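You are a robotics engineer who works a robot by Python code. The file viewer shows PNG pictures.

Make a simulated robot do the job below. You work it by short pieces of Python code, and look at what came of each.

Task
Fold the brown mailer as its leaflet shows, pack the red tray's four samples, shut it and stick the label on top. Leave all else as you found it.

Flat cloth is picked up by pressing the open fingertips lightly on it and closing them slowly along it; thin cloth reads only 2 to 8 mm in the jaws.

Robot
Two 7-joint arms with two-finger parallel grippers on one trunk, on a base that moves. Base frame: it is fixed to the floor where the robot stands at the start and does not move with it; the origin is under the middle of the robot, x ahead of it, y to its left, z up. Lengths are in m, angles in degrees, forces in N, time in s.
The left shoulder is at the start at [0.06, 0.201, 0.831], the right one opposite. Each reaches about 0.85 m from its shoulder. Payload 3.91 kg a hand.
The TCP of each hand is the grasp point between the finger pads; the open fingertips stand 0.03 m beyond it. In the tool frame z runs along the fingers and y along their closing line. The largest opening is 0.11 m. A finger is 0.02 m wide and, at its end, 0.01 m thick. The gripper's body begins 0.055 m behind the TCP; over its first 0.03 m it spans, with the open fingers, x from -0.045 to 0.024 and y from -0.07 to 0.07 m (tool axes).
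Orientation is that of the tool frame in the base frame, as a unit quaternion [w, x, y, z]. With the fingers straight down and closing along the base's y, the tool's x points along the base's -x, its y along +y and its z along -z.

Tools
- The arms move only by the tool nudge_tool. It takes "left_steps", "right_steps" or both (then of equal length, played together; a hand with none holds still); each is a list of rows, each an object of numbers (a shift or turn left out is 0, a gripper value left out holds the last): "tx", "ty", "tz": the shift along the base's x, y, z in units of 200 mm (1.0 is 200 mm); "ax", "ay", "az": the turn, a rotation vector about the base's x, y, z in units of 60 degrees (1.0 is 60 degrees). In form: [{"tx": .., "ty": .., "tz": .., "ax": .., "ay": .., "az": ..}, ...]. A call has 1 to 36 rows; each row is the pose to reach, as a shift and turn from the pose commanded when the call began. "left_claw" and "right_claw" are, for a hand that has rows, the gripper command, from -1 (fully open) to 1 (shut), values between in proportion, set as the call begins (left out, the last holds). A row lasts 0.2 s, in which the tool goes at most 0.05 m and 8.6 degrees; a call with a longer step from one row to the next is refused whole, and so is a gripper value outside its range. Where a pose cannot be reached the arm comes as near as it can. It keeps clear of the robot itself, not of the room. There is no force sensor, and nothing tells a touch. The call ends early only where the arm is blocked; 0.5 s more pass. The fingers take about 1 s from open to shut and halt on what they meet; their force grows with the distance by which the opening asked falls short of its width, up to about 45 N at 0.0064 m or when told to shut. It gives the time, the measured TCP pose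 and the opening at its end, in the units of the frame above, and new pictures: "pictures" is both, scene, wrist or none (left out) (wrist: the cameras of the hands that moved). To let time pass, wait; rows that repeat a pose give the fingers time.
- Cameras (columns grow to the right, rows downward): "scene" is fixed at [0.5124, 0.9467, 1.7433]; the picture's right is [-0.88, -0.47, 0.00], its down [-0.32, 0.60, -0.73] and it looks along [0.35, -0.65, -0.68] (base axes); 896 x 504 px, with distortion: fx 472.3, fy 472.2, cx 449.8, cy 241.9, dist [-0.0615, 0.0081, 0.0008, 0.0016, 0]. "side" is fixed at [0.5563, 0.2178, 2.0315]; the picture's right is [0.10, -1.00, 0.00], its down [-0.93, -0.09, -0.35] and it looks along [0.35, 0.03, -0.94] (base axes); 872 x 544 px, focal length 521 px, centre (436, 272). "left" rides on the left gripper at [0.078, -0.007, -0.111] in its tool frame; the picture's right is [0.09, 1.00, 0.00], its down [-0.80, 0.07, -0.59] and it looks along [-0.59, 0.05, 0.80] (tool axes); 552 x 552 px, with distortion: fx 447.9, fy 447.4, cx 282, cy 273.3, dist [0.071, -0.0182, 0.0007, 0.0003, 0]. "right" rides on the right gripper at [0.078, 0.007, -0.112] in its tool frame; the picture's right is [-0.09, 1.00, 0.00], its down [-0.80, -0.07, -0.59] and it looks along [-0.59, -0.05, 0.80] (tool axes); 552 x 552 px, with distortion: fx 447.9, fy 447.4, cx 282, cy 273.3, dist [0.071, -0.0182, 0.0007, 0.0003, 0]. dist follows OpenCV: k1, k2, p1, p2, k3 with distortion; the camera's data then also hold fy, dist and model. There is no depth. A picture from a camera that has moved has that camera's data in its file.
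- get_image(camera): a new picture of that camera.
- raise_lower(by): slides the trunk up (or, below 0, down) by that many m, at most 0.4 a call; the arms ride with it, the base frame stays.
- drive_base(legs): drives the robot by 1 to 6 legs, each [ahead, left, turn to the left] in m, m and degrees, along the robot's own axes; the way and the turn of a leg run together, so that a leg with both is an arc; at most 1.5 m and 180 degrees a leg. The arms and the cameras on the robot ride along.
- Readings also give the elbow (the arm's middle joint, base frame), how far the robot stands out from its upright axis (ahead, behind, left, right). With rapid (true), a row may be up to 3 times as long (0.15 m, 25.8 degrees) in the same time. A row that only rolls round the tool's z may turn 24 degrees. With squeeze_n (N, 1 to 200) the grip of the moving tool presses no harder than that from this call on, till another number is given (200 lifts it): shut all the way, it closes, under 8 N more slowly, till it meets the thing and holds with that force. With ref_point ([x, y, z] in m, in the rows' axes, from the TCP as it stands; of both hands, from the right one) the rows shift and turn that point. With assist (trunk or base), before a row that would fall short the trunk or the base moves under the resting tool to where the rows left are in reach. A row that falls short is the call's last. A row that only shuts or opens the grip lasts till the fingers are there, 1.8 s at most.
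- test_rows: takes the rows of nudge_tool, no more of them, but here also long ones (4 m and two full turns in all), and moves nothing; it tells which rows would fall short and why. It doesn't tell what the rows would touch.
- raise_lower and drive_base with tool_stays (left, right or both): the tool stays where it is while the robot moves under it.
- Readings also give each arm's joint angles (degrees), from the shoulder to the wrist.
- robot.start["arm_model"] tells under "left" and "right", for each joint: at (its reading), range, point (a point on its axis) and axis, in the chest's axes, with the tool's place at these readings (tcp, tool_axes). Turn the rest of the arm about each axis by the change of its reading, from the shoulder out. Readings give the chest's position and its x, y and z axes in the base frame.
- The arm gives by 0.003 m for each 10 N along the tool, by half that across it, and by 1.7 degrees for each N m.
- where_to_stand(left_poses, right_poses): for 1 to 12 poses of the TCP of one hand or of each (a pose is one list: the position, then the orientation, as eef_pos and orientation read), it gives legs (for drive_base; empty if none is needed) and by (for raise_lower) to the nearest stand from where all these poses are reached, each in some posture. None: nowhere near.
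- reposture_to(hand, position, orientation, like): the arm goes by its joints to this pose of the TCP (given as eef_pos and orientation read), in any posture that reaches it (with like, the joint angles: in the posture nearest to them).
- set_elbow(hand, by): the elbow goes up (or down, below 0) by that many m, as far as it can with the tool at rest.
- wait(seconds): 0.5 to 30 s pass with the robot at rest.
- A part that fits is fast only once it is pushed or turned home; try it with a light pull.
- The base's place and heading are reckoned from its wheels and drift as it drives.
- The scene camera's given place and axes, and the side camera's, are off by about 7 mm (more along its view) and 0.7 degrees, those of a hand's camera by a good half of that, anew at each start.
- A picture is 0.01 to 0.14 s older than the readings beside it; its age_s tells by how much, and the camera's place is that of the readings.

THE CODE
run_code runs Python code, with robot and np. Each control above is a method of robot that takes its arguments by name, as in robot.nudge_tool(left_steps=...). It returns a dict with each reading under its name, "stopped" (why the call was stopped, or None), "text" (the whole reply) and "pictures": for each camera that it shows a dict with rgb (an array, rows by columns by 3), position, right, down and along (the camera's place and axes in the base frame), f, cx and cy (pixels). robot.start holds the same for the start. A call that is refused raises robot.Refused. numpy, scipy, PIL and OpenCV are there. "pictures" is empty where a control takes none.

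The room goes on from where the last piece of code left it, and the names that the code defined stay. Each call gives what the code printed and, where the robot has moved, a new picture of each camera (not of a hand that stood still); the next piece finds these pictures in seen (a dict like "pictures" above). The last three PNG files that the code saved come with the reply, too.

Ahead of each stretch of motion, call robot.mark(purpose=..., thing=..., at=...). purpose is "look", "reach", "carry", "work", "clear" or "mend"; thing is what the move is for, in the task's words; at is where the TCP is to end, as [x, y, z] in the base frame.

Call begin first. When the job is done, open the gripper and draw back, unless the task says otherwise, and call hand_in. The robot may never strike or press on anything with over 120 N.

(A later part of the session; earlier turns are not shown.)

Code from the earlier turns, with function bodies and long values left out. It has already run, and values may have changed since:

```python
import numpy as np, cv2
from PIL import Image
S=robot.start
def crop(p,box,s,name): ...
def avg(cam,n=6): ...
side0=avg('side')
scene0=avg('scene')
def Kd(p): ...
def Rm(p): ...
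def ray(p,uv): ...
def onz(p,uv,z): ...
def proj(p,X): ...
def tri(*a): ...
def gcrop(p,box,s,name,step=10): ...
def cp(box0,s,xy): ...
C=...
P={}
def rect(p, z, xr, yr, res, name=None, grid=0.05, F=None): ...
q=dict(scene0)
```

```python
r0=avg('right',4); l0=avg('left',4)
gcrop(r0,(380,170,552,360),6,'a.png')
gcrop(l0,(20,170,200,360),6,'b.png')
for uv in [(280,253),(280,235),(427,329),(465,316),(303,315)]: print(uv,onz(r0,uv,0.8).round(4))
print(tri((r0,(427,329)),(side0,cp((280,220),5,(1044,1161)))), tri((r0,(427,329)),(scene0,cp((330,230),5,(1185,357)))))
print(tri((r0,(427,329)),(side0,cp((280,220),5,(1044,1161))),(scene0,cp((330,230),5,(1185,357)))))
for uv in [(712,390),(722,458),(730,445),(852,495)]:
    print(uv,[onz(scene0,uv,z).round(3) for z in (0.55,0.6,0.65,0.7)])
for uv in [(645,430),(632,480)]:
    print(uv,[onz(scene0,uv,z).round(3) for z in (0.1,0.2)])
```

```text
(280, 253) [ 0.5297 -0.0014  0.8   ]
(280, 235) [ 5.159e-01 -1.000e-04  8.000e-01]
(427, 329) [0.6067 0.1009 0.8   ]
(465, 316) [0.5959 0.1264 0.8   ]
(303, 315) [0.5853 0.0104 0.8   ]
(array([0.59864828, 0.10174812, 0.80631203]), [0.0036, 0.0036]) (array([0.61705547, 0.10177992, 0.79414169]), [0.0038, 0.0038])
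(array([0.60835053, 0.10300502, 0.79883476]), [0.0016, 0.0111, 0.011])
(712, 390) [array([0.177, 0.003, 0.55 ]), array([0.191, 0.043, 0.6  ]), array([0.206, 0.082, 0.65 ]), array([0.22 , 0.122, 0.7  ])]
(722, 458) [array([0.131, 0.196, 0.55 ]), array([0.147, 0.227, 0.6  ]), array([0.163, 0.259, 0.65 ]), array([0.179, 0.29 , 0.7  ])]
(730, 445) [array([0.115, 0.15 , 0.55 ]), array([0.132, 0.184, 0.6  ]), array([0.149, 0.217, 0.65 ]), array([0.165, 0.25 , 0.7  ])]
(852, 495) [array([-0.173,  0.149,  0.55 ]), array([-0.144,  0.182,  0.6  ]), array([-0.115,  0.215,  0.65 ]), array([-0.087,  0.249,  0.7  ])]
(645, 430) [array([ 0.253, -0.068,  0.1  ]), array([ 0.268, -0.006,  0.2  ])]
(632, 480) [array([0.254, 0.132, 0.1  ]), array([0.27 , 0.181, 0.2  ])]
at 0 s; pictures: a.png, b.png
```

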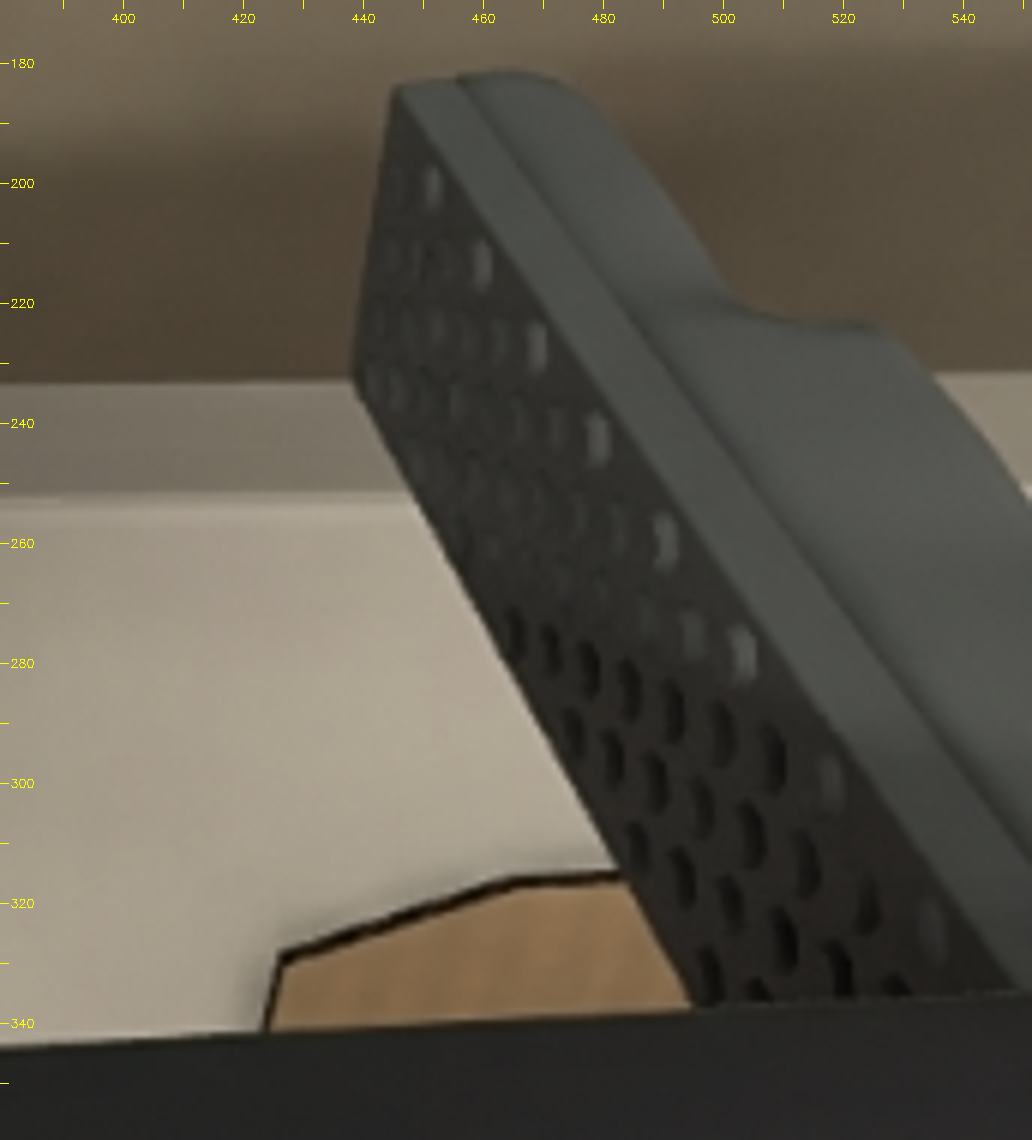

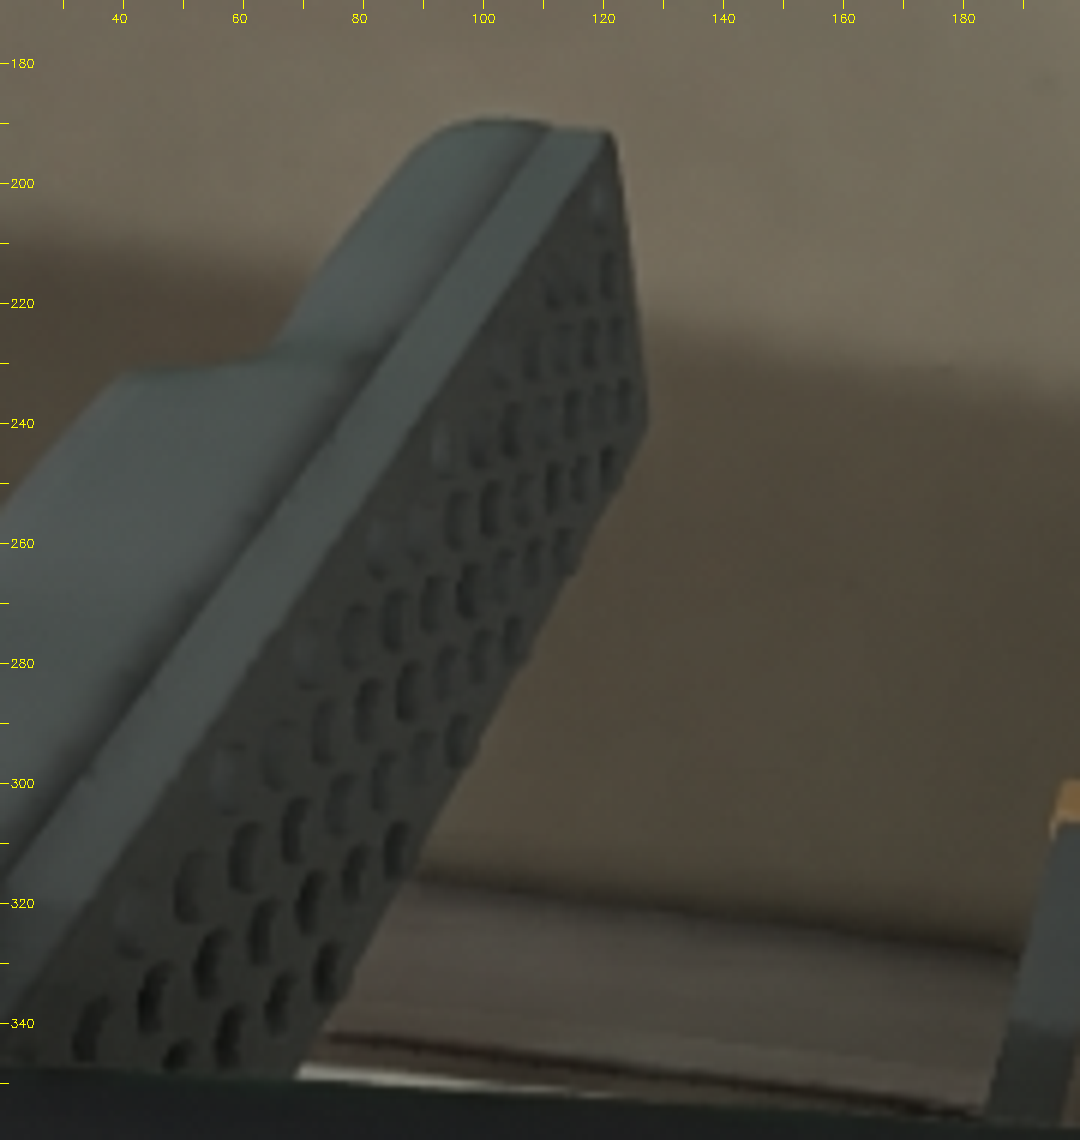

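```python
robot.mark(purpose='reach',thing='brown mailer',at=[0.64,0.59,1.08])
r=robot.raise_lower(by=0.15); print(r['text'])
r=robot.drive_base(legs=[[0.275,0.27,-4.2]]); print(r['text'])
```

```text
time: 2.4
left_eef_pos: [0.3435, 0.3508, 1.08]
left_orientation: [0.0, 0.0, 1.0, -0.002]
left_opening: 0.1099
left_joint angles: [8.8, -4.7, 1.8, 94.4, -19.7, 87.9, -6.6]
left_elbow: [0.0305, 0.3146, 1.2978]
right_eef_pos: [0.4464, 0.0104, 1.0831]
right_orientation: [-0.001, 0.0, 1.0, -0.001]
right_opening: 0.1102
right_joint angles: [-32.9, 33.4, 9.1, 69.0, -20.0, 91.6, 43.0]
right_elbow: [0.2171, -0.2027, 1.2784]
trunk travel left (down, up): [-0.425, 0.165]
robot x, y, heading: [-0.0005, 0.0013, 0.2]
stands out: [0.499, 0.287, 0.42, 0.296]
chest position: [0.0015, 0.0006, 0.9803]
chest axes: [[1.0, 0.0, -0.0015], [0.0, 1.0, -0.0008], [0.0015, 0.0008, 1.0]]
time: 4.9
left_eef_pos: [0.6495, 0.5846, 1.0804]
left_orientation: [0.0, 0.036, 0.999, 0.001]
left_opening: 0.1099
left_joint angles: [8.7, -4.9, 2.0, 94.6, -19.7, 88.0, -6.5]
left_elbow: [0.3369, 0.57, 1.2996]
right_eef_pos: [0.7262, 0.2395, 1.0833]
right_orientation: [0.0, 0.036, 0.999, 0.001]
right_opening: 0.1102
right_joint angles: [-32.9, 33.1, 9.2, 69.3, -20.0, 91.5, 43.0]
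right_elbow: [0.4819, 0.0417, 1.282]
trunk travel left (down, up): [-0.424, 0.166]
robot x, y, heading: [0.2844, 0.2603, -3.9]
stands out: [0.497, 0.287, 0.418, 0.297]
chest position: [0.284, 0.2614, 0.9793]
chest axes: [[0.9975, -0.0711, -0.0009], [0.0711, 0.9975, -0.0003], [0.0009, 0.0002, 1.0]]
at 5 s; pictures: scene, right, left, side
```

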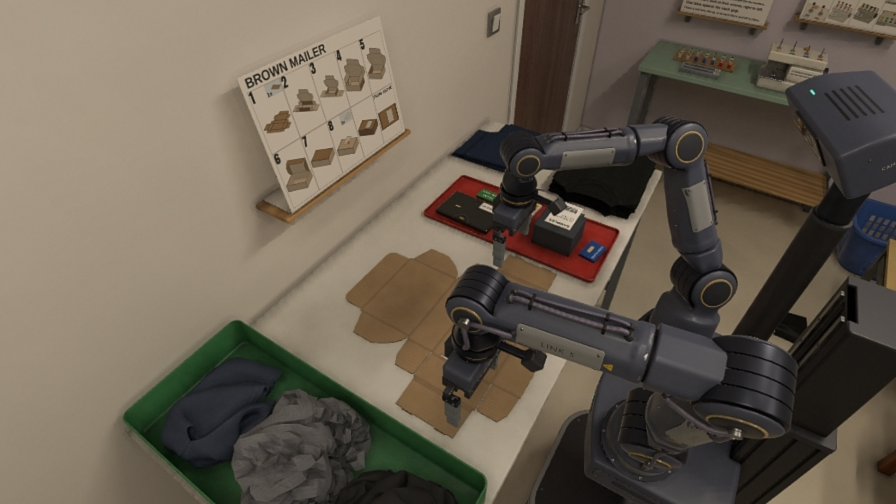

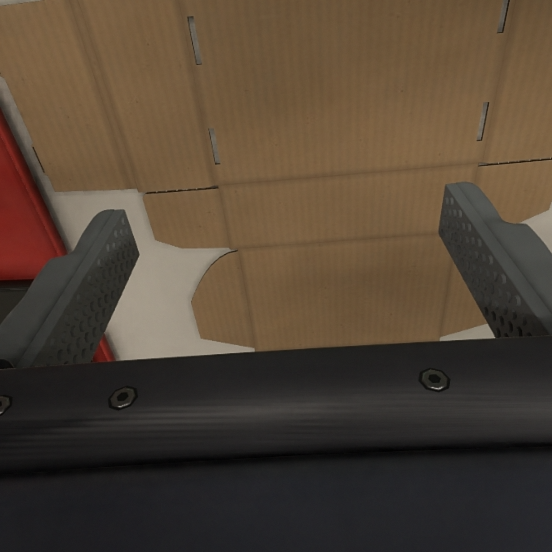

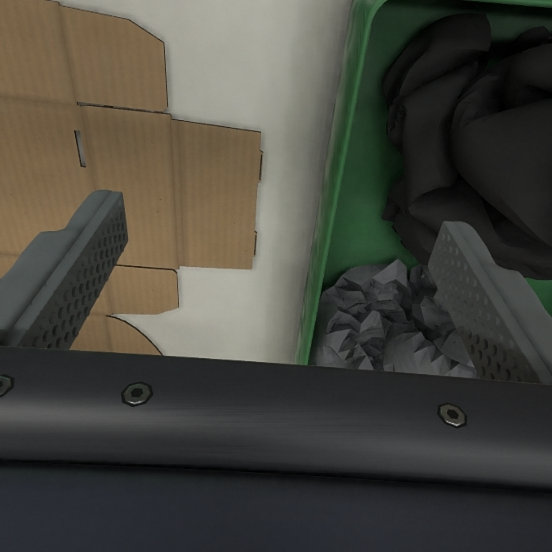

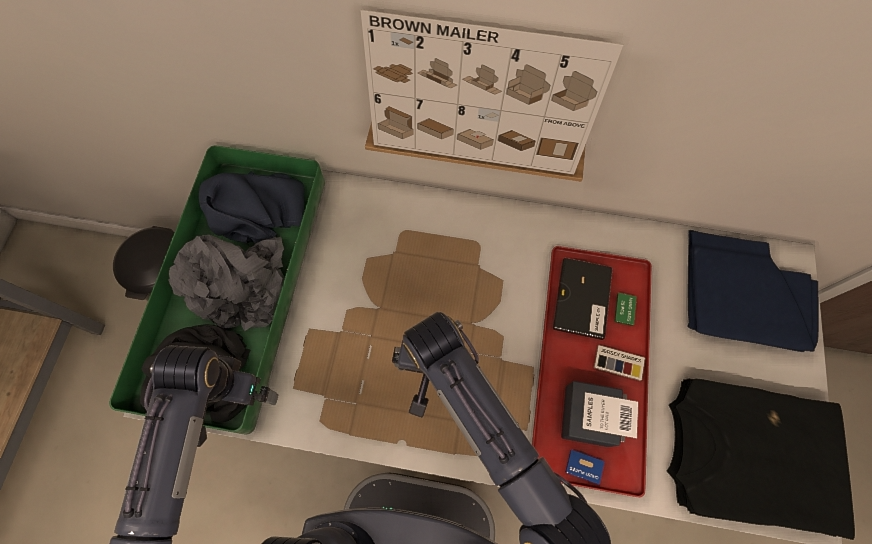

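```python
from scipy.spatial.transform import Rotation as Ro
def q2R(q): return Ro.from_quat([q[1],q[2],q[3],q[0]]).as_matrix()
def R2q(R):
    q=Ro.from_matrix(R).as_quat(); return [float(q[3]),float(q[0]),float(q[1]),float(q[2])]
g=robot.get_image(camera='right'); print(g.keys()); print(g['text'])
st1=r
r1=avg('right',4); l1=avg('left',4); side1=avg('side',4); scene1=avg('scene',4)
for h,p,st in (('right',r0,S),('left',l0,S),('right',r1,st1),('left',l1,st1)):
    R=q2R(st[h+'_orientation']); t=np.array(st[h+'_eef_pos']); o=st[h+'_opening']/2
    print(h,(R.T@(p['position']-t)).round(4),(Rm(p)@R).round(4).tolist())
    print(proj(p,[t+R@np.array([a,b*o,0.03]) for b in (-1,1) for a in (0.01,-0.01)]).round(1).tolist())
gcrop(r1,(0,0,276,370),4,'a.png',20); gcrop(r1,(276,0,552,370),4,'b.png',20); gcrop(l1,(0,0,290,370),4,'c.png',20)
```

```text
dict_keys(['stopped', 'text', 'taken', 'pictures'])
taken
right [ 0.078   0.0048 -0.1117] [[-0.0873, 0.9962, -0.0017], [-0.8019, -0.0713, -0.5933], [-0.5911, -0.0505, 0.805]]
[[126.9, 200.8], [142.8, 248.7], [448.9, 174.5], [441.2, 226.2]]
left [ 0.078  -0.0077 -0.1095] [[0.0863, 0.9963, -0.001], [-0.8016, 0.0688, -0.5938], [-0.5915, 0.0521, 0.8046]]
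[[121.8, 178.1], [129.1, 230.0], [446.1, 203.6], [429.4, 251.9]]
right [ 0.0755  0.0048 -0.111 ] [[-0.0876, 0.9961, 0.0034], [-0.8014, -0.0685, -0.5943], [-0.5918, -0.0549, 0.8042]]
[[126.5, 194.4], [142.7, 243.3], [453.1, 168.0], [444.9, 221.0]]
left [ 0.0771 -0.0073 -0.1104] [[0.0882, 0.9961, 0.0022], [-0.8015, 0.0723, -0.5936], [-0.5914, 0.0506, 0.8048]]
[[122.2, 173.9], [129.3, 226.0], [446.0, 200.5], [429.2, 249.0]]
at 5 s; pictures: a.png, b.png, c.png
```

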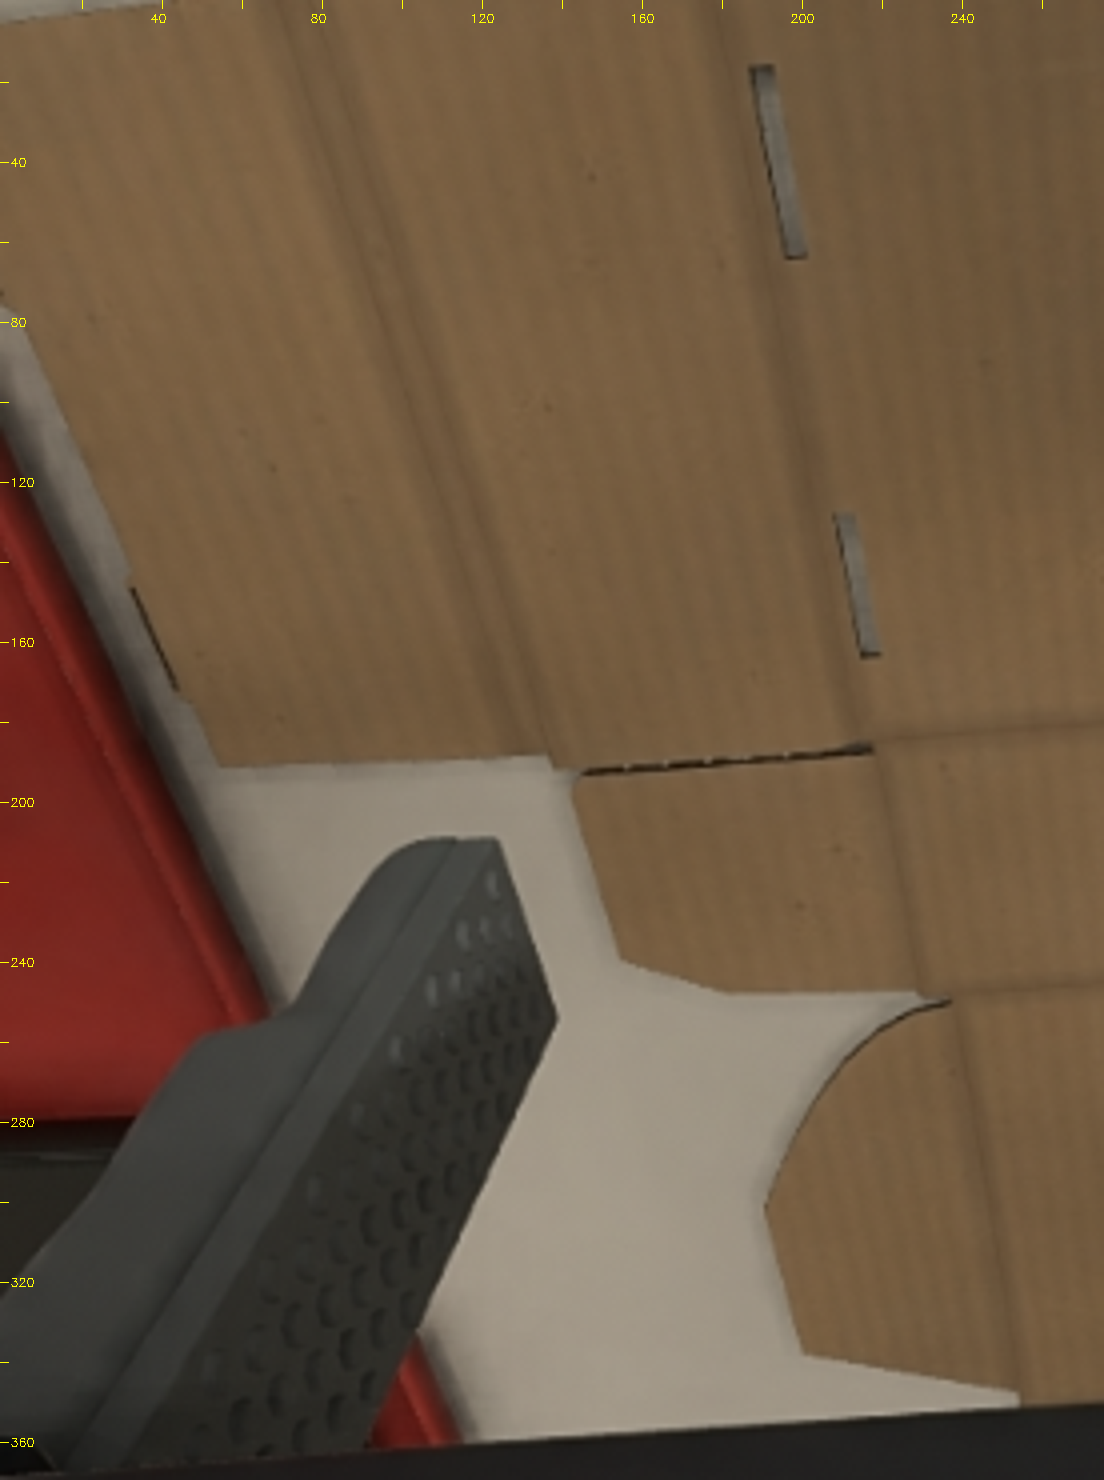

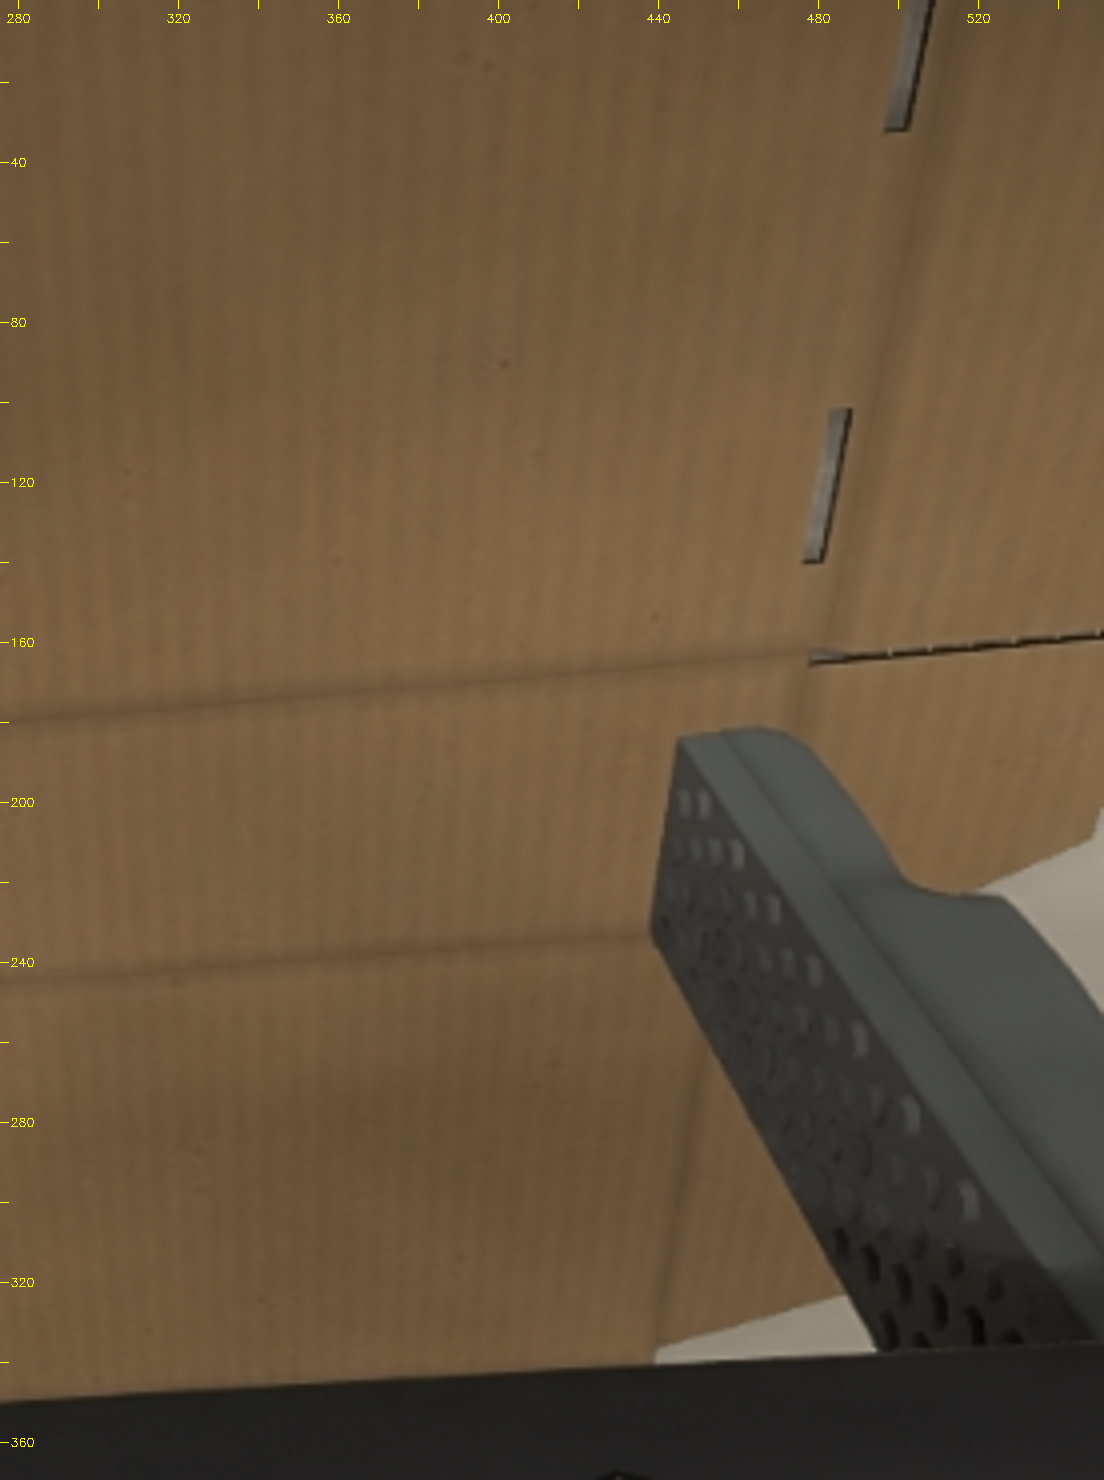

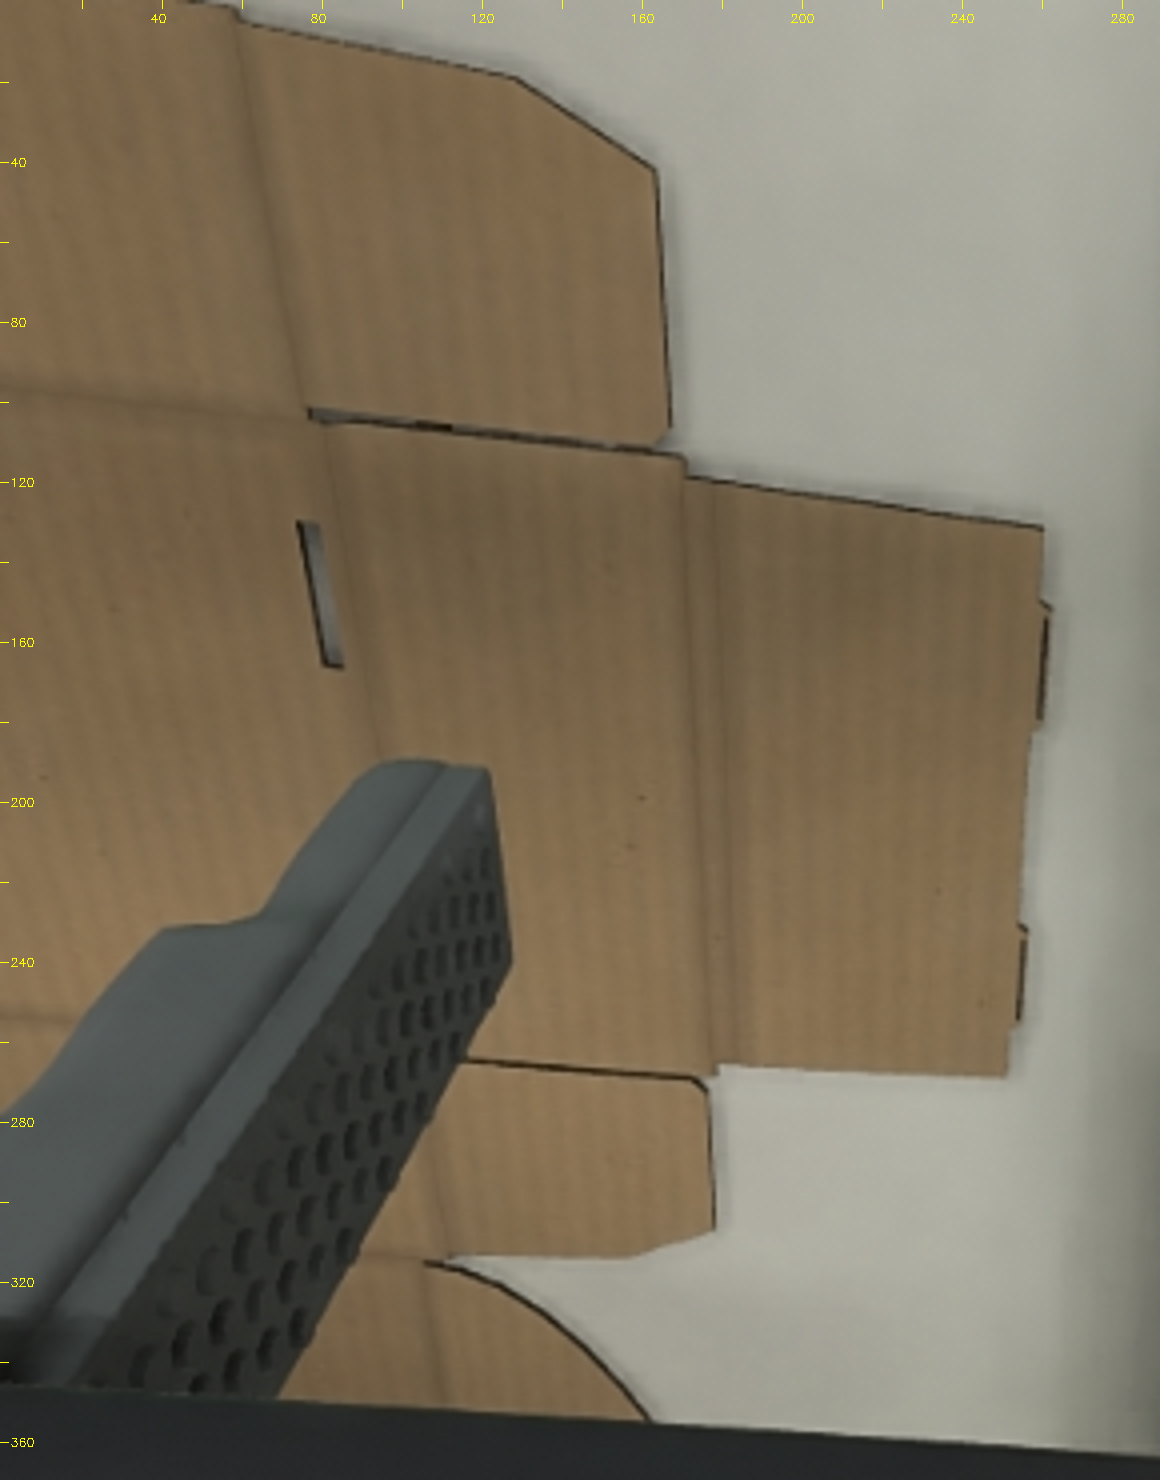

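```python
from scipy.optimize import least_squares
def camT(h,sts):  # nominal camera in tool frame
    s=-1 if h=='right' else 1
    R=np.array([[s*0.0873,0.9962,0],[-0.8017,s*0.0703,-0.5937],[-0.5914,s*0.0518,0.8047]]); U,_,V=np.linalg.svd(R); R=U@V
    return R,np.array([0.078,-s*0.007,-0.1115])
NOM={h:camT(h,None) for h in('left','right')}
def toolfrom(p,h):  # tool pose implied by picture's camera data
    Rc,tc=NOM[h]; R=Rm(p).T@Rc; U,_,V=np.linalg.svd(R); R=U@V; return R,np.array(p['position'])-R@tc
def wcam(p,h,d,pose=None):
    R,t=pose if pose is not None else toolfrom(p,h); Rc,tc=NOM[h]
    Rc=Rc@Ro.from_rotvec(d[3:]).as_matrix().T; M=Rc@R.T
    q=dict(p); q.update(position=t+R@(tc+d[:3]),right=M[0],down=M[1],along=M[2]); return q
def fcam(p,d):
    M=Rm(p)@Ro.from_rotvec(d[3:]).as_matrix().T; q=dict(p); q.update(position=p['position']+d[:3],right=M[0],down=M[1],along=M[2]); return q
def meanpose(p,h,st):
    R1,t1=toolfrom(p,h); R2=q2R(st[h+'_orientation']); t2=np.array(st[h+'_eef_pos'])
    return Ro.from_matrix([R1,R2]).mean().as_matrix(),(t1+t2)/2
A4=lambda xy:cp((0,0),4,xy); B4=lambda xy:cp((276,0),4,xy)
views=[dict(h='right',p=r1,pose=meanpose(r1,'right',st1),obs={**{k:A4(v) for k,v in dict(sRn1=(761,66),sRn0=(797,260),sRf1=(843,513),sRf0=(872,658),inRf=(220,767),earRb=(622,959),wingR=(804,1354),baseRb=(874,748),bwR=(950,1003)).items()},
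 **{k:B4(v) for k,v in dict(sLn0=(897,132),sLf1=(841,408),sLf0=(812,564),baseLb=(808,658),earLb=(1094,839)).items()}}),
 dict(h='left',p=l1,pose=meanpose(l1,'left',st1),obs={k:A4(v) for k,v in dict(sLn1=(308,521),sLn0=(334,669),inLn=(1043,529),inLf=(1006,1077),earLf=(654,171),earLb=(714,1230),baseLf=(309,414),bwL=(424,1264)).items()})]
fobs={'side':{k:cp((280,220),5,a) for k,(a,b) in C.items()},'scene':{k:cp((330,230),5,b) for k,(a,b) in C.items()}}
fing={'right':[A4((498,840)),A4((558,1019)),B4((680,738)),B4((651,933))],'left':[A4((488,769)),A4((512,963)),(443,222),(428,264)]}
gcrop(l1,(400,200,500,300),8,'a.png')
keys=list(C)
def BA(views,zprior=None):
    n=len(keys); nv=len(views)
    def unpack(x): return x[0:6],x[6:12],x[12:18],x[18:24],x[24],x[25:27],x[27:27+2*n].reshape(n,2),x[27+2*n:].reshape(nv,6)
    def res(x):
        dl,dr,ds,dc,z,fg,xy,dv=unpack(x); D={'left':dl,'right':dr}; out=[]
        X={k:np.r_[xy[i],z] for i,k in enumerate(keys)}
        for v,e in zip(views,dv):
            R,t=v['pose']; c=wcam(v['p'],v['h'],D[v['h']],(Ro.from_rotvec(e[3:]).as_matrix()@R,t+e[:3])); ks=list(v['obs'])
            out.append(((proj(c,[X[k] for k in ks])-np.array([v['obs'][k] for k in ks]))/0.6).ravel()); out.append(e[:3]/0.0008); out.append(e[3:]/0.002)
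        for nm,p,d in(('side',side0,ds),('scene',scene0,dc)):
            ks=list(fobs[nm]); out.append(((proj(fcam(p,d),[X[k] for k in ks])-np.array([fobs[nm][k] for k in ks]))/0.5).ravel()); out.append(d[:3]/0.01); out.append(d[3:]/0.01)
        for h,p in(('left',l1),('right',r1)):
            c=wcam(p,h,D[h],(np.eye(3),np.zeros(3)))
            out.append(((proj(c,[[a*(0.01+fg[0]),b*0.055,0.03+fg[1]] for b in(-1,1) for a in(1,-1)])-np.array(fing[h]))/0.7).ravel()); out.append(D[h][:3]/0.003); out.append(D[h][3:]/0.006)
        out.append(fg/0.001)
        if zprior: out.append([(z-zprior[0])/zprior[1]])
        return np.concatenate(out)
    x0=np.r_[np.zeros(24),0.8,0,0,np.array([P[k][:2] for k in keys]).ravel(),np.zeros(6*nv)]
    s=least_squares(res,x0,x_scale=0.003,loss='soft_l1',f_scale=2); dl,dr,ds,dc,z,fg,xy,dv=unpack(s.x)
    cov=np.linalg.inv(s.jac.T@s.jac)
    print('rms',np.sqrt(np.mean(s.fun**2)).round(2),'z',round(z,4),'+-',np.sqrt(cov[24,24]).round(4),'fg',fg.round(4),'xy sd',np.sqrt(np.diag(cov))[27:29].round(4))
    for nm,d in zip(('l','r','side','scene'),(dl,dr,ds,dc)): print(nm,d[:3].round(4),np.degrees(d[3:]).round(2))
    return dict(left=dl,right=dr,side=ds,scene=dc),z,{k:np.r_[xy[i],z] for i,k in enumerate(keys)}
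CAL,ZT,PX=BA(views)
def boxframe(PX):
    sl=['sLf0','sLf1','sLn0','sLn1']; sr=['sRf0','sRf1','sRn0','sRn1']
    pairs=list(zip(sl,sr))+[('inLf','inRf'),('inLn','inRn'),('earLb','earRb'),('earLf','earRf'),('wingL','wingR')]
    v=sum(PX[a]-PX[b] for a,b in pairs); v/=np.linalg.norm(v); u=np.cross(v,[0,0,1])
    c=np.mean([PX[k] for k in sl+sr],0); F=np.eye(4); F[:3,:3]=np.c_[u,v,[0,0,1]]; F[:3,3]=c; return F
FB=boxframe(PX); print(FB.round(4),np.degrees(np.arctan2(FB[1,0],FB[0,0])))
for k in keys: print(k,((PX[k]-FB[:3,3])@FB[:3,:3]).round(4)[:2])
rect(wcam(r1,'right',CAL['right'],views[0]['pose']),0,(-0.17,0.39),(-0.30,0.30),0.0005,'b.png',F=FB)
rect(wcam(l1,'left',CAL['left'],views[1]['pose']),0,(-0.17,0.2),(0.05,0.45),0.0004,'c.png',F=FB)
```

```text
rms 0.49 z 0.7988 +- 0.0026 fg [-0.0006 -0.0004] xy sd [0.0017 0.0012]
l [ 0.0028 -0.0006  0.0031] [ 0.23  0.52 -0.48]
r [ 0.0017 -0.0007  0.0015] [ 0.02  0.02 -0.03]
side [ 0.0046 -0.0014  0.0032] [-0.05 -0.09  0.03]
scene [-0.0123  0.0041  0.0083] [ 0.05 -0.02 -0.26]
[[ 0.9974  0.0722  0.      0.7522]
 [-0.0722  0.9974  0.      0.2865]
 [ 0.      0.      1.      0.7988]
 [ 0.      0.      0.      1.    ]] -4.138181403846388
sLf0 [0.0584 0.117 ]
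sLf1 [0.0254 0.117 ]
sLn0 [-0.0254  0.1173]
sLn1 [-0.0584  0.1176]
sRf0 [ 0.0584 -0.1171]
sRf1 [ 0.0253 -0.1175]
sRn0 [-0.0253 -0.1172]
sRn1 [-0.0584 -0.1171]
inLf [0.0736 0.2744]
inLn [-0.0733  0.2745]
inRf [ 0.0735 -0.2751]
inRn [-0.0729 -0.2755]
notch [-0.1413  0.0027]
wingL [0.2778 0.1765]
wingR [ 0.278  -0.1761]
lidL [0.3068 0.1131]
lidR [ 0.3056 -0.1121]
earLb [0.1342 0.1954]
earRb [ 0.1341 -0.1952]
earLf [-0.1339  0.1954]
earRf [-0.1342 -0.1956]
baseLb [0.0801 0.1201]
baseRb [ 0.0807 -0.1209]
baseLf [-0.0807  0.1216]
baseRf [-0.0806 -0.1211]
fwL [-0.1513  0.1203]
fwR [-0.1513 -0.1208]
bwL [0.1542 0.114 ]
bwR [ 0.1544 -0.1134]
at 5 s; pictures: a.png, b.png, c.png
```

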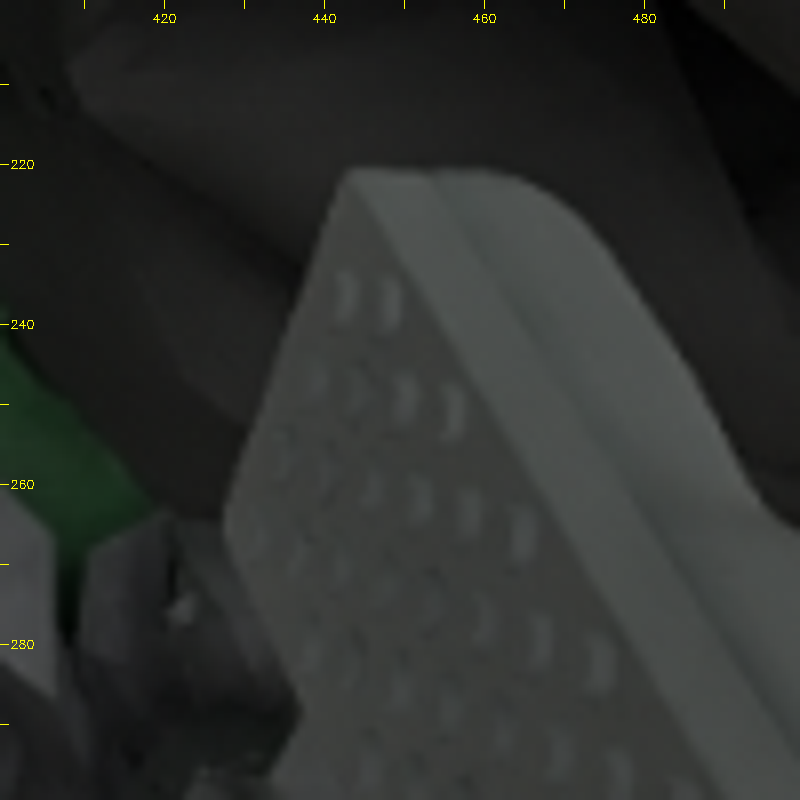

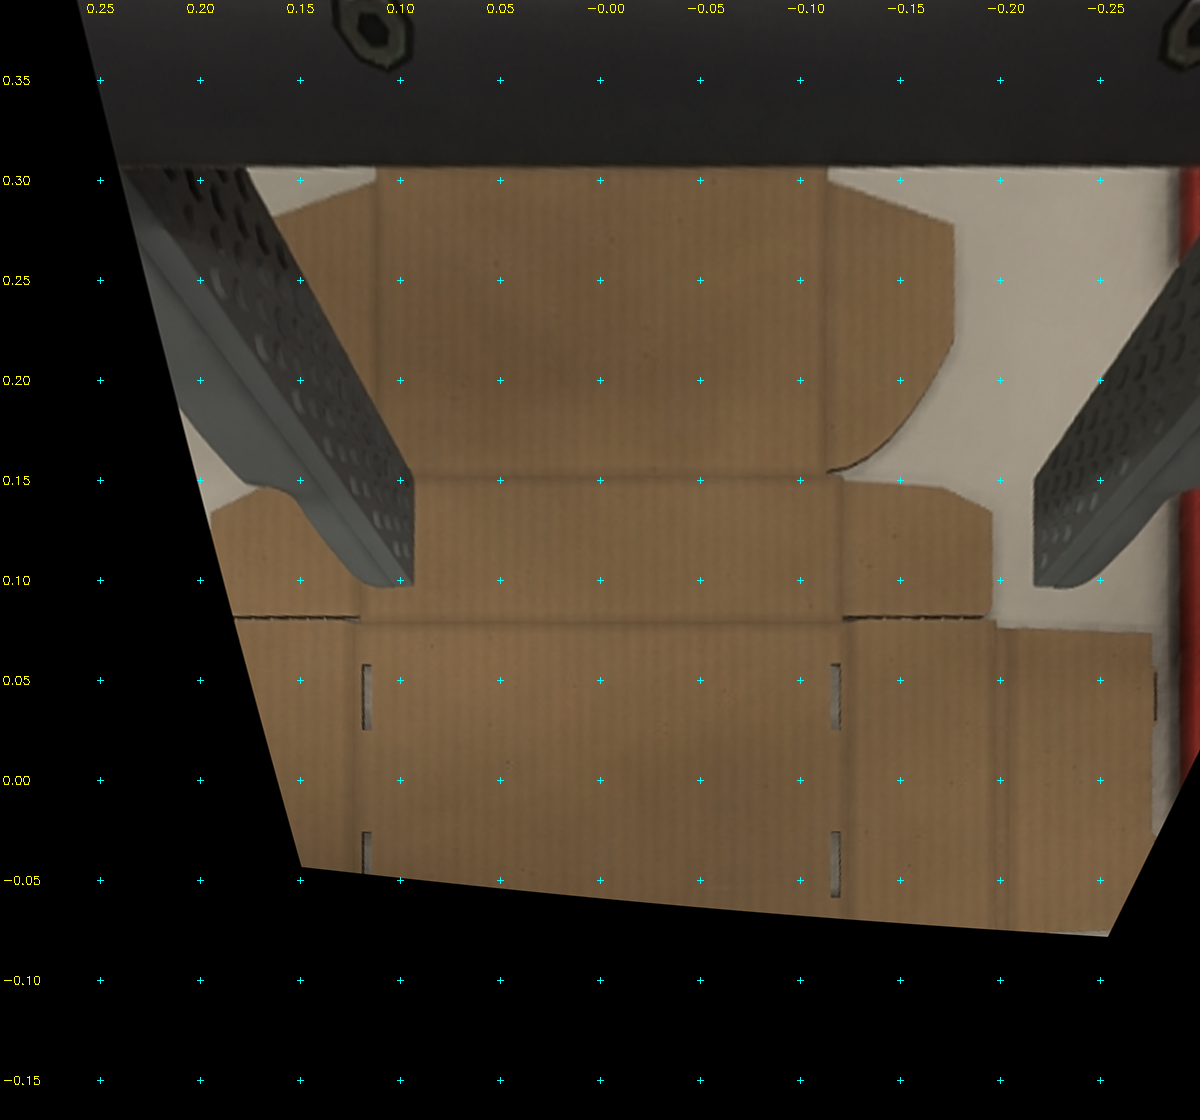

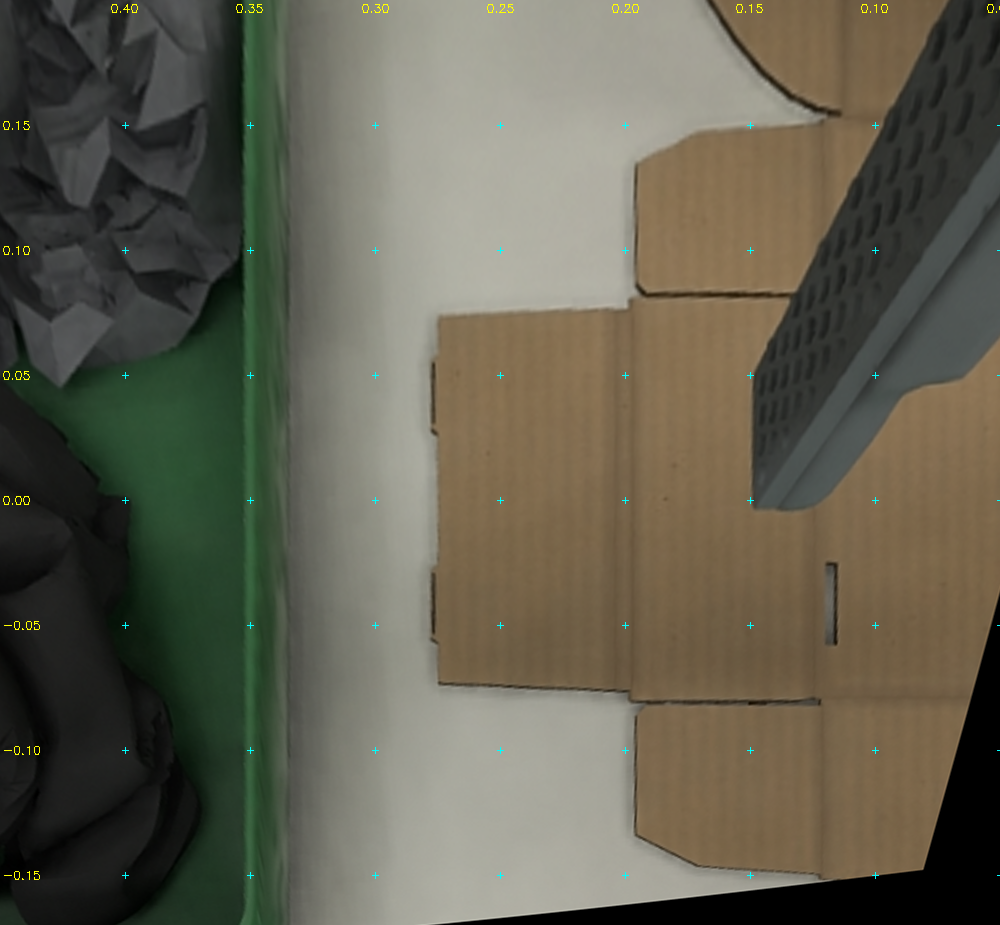

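```python
from scipy.spatial.transform import Slerp
from scipy.interpolate import PchipInterpolator, CubicSpline
np.set_printoptions(suppress=True,precision=4,linewidth=160)
def SIDE(p): return fcam(p,CAL['side'])
def SCENE(p): return fcam(p,CAL['scene'])
def B(u,v,w,F=None):
    F=FB if F is None else F; return F[:3,:3]@np.array([u,v,w],float)+F[:3,3]
def toB(X,F=None):
    F=FB if F is None else F; return (np.array(X)-F[:3,3])@F[:3,:3]
def ori(z,x,F=None):
    F=FB if F is None else F
    z=np.array(z,float); z/=np.linalg.norm(z); x=np.array(x,float); x-=z*(x@z); x/=np.linalg.norm(x)
    return F[:3,:3]@np.c_[x,np.cross(z,x),z]
def rot(ax,deg): 
    ax=np.array(ax,float); return Ro.from_rotvec(ax/np.linalg.norm(ax)*np.radians(deg)).as_matrix()
def pose_at(R,ptool,X): return (R,np.array(X)-R@np.array(ptool,float))
sd=lambda a:np.sin(np.radians(a)); cd=lambda a:np.cos(np.radians(a))
CMD={h:meanpose(p,h,st1) for h,p in(('left',l1),('right',r1))}
LOG=[]
def path(start,wps,v=0.035,a=7.0,n=None,ease=True):
    ps=[start]+list(wps); s=[0]
    for (R0,t0),(R1,t1) in zip(ps,ps[1:]):
        s.append(s[-1]+max(np.linalg.norm(t1-t0)/v,np.degrees(Ro.from_matrix(R1@R0.T).magnitude())/a,1e-3))
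    s=np.array(s); T=PchipInterpolator(s,np.array([p[1] for p in ps])); Sl=Slerp(s,Ro.from_matrix([p[0] for p in ps]))
    if n is None: n=int(np.ceil(s[-1]))+(2 if ease else 0)
    w=np.ones(n)
    if ease and n>=4: w[0]=w[-1]=0.35; w[1]=w[-2]=0.75
    q=np.minimum(np.cumsum(w)/w.sum()*s[-1],s[-1])
    return [(Sl(x).as_matrix(),T(x)) for x in q]
def rows(h,ps):
    R0,t0=CMD[h]; out=[]
    for R,t in ps:
        rv=np.degrees(Ro.from_matrix(R@R0.T).as_rotvec())/60; d=(t-t0)/0.2
        out.append(dict(zip(('tx','ty','tz','ax','ay','az'),[round(float(x),5) for x in np.r_[d,rv]])))
    return out
claw=lambda o:float(np.clip(1-2*o/0.11,-1,1))
def pad(L,R):
    n=max(len(L or []),len(R or []))
    f=lambda p:None if not p else p+[p[-1]]*(n-len(p))
    return f(L),f(R)
def both(wl,wr,**k):
    n=max(len(path(CMD['left'],wl,**k)),len(path(CMD['right'],wr,**k))); return path(CMD['left'],wl,n=n,**k),path(CMD['right'],wr,n=n,**k)
def test(L=None,R=None):
    L,R=pad(L,R); k={}
    if L:k['left_steps']=rows('left',L)
    if R:k['right_steps']=rows('right',R)
    t=robot.test_rows(**k); print(len(L or R),'rows:',t['text'])
def go(L=None,R=None,lo=None,ro=None,sq=None,pics='none',**kw):
    global last
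    L,R=pad(L,R); k=dict(kw)
    if L:k['left_steps']=rows('left',L)
    if R:k['right_steps']=rows('right',R)
    if lo is not None:k['left_claw']=claw(lo)
    if ro is not None:k['right_claw']=claw(ro)
    if sq is not None:k['squeeze_n']=sq
    r=robot.nudge_tool(pictures=pics,**k); last=r
    if L:CMD['left']=L[-1]
    if R:CMD['right']=R[-1]
    if r['stopped']: print('STOPPED',r['text'])
    for h in('left','right'):
        e=np.array(r[h+'_eef_pos'])-CMD[h][1]; er=np.degrees(Ro.from_matrix(q2R(r[h+'_orientation'])@CMD[h][0].T).as_rotvec())
        print(h,'B',toB(r[h+'_eef_pos']),'err mm',(e@FB[:3,:3]*1000).round(1),'deg',(er@FB[:3,:3]).round(1),'open',r[h+'_opening'],'q',r[h+'_joint angles'])
    print('t',r['time'],'chest',r['chest position'])
    LOG.append((dict(CMD),r)); return r
s0=SIDE(side0); c0=SCENE(scene0)
for nm,a,b in [('bin far',(324,166),(238,321)),('bin near',(253,431),(487,481)),('label c0',(584.5,392.5),(544,220)),('label c1',(582.5,428.5),(569.5,229.5)),('label c2',(637,438),(583.5,208)),('label c3',(638,401.5),(559.5,200))]:
    X,e=tri((s0,a),(c0,b)); print(nm,toB(X),e)
print('table edge',toB(onz(s0,(300,448.5),0.797)),toB(onz(s0,(400,466.5),0.797)))
RL=ori((0,-sd(33),-cd(33)),(0,1,0)); RR=ori((sd(3),0,-cd(3)),(0,-1,0))
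print(RL,RR)
Lh=lambda w:pose_at(RL,(0.01,0,0.03),B(0.025,0.06,w))
sgnR=np.sign(RR[:,1]@FB[:3,0]); print(sgnR)
Rp=lambda u,w,R=RR,o=0.11,v=-0.035:pose_at(R,(0,-sgnR*o/2,0.03),B(u,v,w))
L,R=both([Lh(0.035)],[Rp(-0.157,0.03)])
test(L,R)
test([Lh(-0.004)],[Rp(-0.157,-0.002)])
test([Lh(-0.004)],[Rp(-0.04,0.045,ori((sd(15),0,-cd(15)),(0,-1,0)),0.085)])
```

```text
bin far [0.492  0.3298 0.0588] [0.0028, 0.0028]
bin near [-0.181   0.3253  0.0367] [0.0005, 0.0005]
label c0 [ 0.0204 -0.3785  0.0779] [0.0009, 0.0009]
label c1 [-0.0564 -0.3803  0.0763] [0.0003, 0.0003]
label c2 [-0.0558 -0.4963  0.0748] [0.0005, 0.0005]
label c3 [ 0.0209 -0.4961  0.0734] [0.0001, 0.0001]
table edge [-0.1997  0.2231 -0.0018] [-0.1986 -0.006  -0.0018]
[[ 0.0605  0.9974 -0.0393]
 [ 0.8365 -0.0722 -0.5432]
 [-0.5446  0.     -0.8387]] [[-0.0722 -0.996   0.0522]
 [-0.9974  0.0721 -0.0038]
 [ 0.     -0.0523 -0.9986]]
-1.0
16 rows: every row is in reach
1 rows: every row is in reach
1 rows: every row is in reach
at 5 s; pictures: scene, side
```

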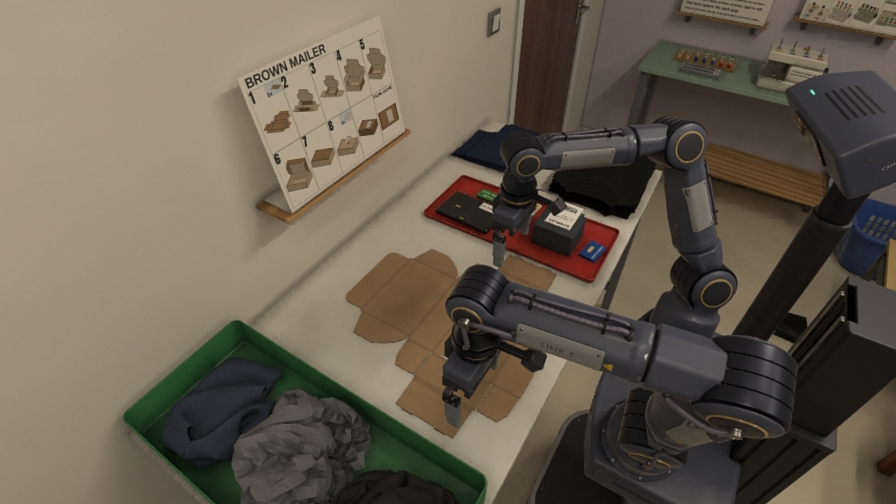

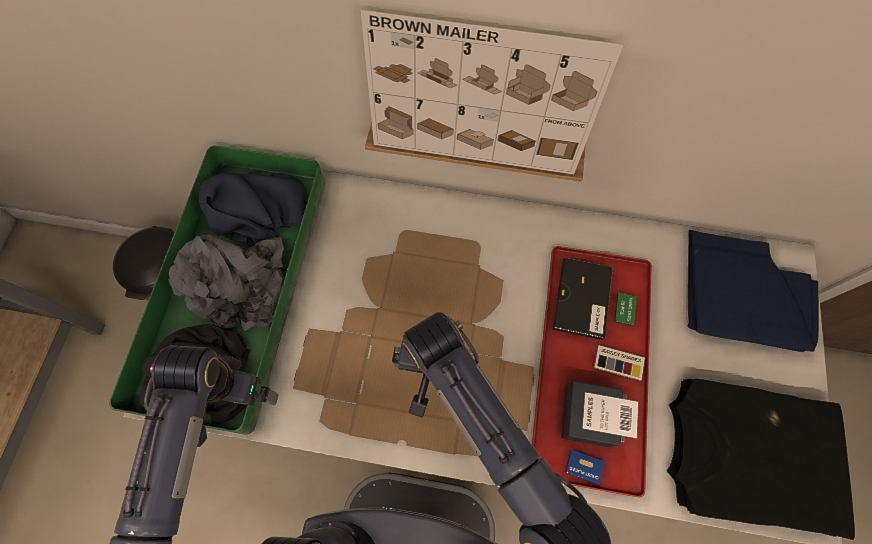

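```python
robot.mark(purpose='reach',thing='brown mailer front wall',at=list(map(float,Rp(-0.157,0.0)[1])))
L,R=both([Lh(0.03)],[Rp(-0.157,0.03)])
st2=go(L,R,lo=0.085)
r2=avg('right',4); l2=avg('left',4)
gcrop(r2,(0,0,552,380),2.5,'a.png',20); gcrop(l2,(0,0,552,380),2.5,'b.png',20)
for h,p in(('left',l2),('right',r2)):
    c=wcam(p,h,CAL[h],meanpose(p,h,st2)); print(h,{k:proj(c,PX[k])[0].round(1).tolist() for k in keys if 0<proj(c,PX[k])[0][0]<552 and 0<proj(c,PX[k])[0][1]<380})
    print((toolfrom(p,h)[1]-CMD[h][1])*1000)
```

```text
left B [0.0244 0.0673 0.0617] err mm [-0.6 -0.6  1. ] deg [-0.2 -0.   0.1] open 0.085 q [14.1, 37.1, 16.9, 96.5, 4.0, 47.7, -93.4]
right B [-0.1029 -0.0334  0.0632] err mm [0.7 1.6 0.3] deg [-0.2  0.2 -0.1] open 0.1102 q [-23.2, 40.1, 21.7, 108.9, -40.0, 52.8, -18.7]
t 9.3 chest [0.2854, 0.262, 0.9793]
left {'sRf0': [312.5, 291.2], 'sRf1': [267.8, 287.8], 'sRn0': [198.4, 282.3], 'sRn1': [152.1, 278.7], 'inRf': [305.4, 339.1], 'inRn': [166.7, 329.4], 'earRb': [383.1, 325.0], 'earRf': [79.9, 302.8], 'baseRb': [341.4, 295.1], 'baseRf': [121.8, 278.2], 'fwR': [18.1, 270.3], 'bwR': [442.7, 299.9]}
[-0.0461 -0.2899 -0.0452]
right {'notch': [380.6, 250.0], 'wingR': [30.2, 186.7]}
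[0.3216 0.2569 1.0431]
at 9 s; pictures: scene, right, left, side, a.png, b.png
```

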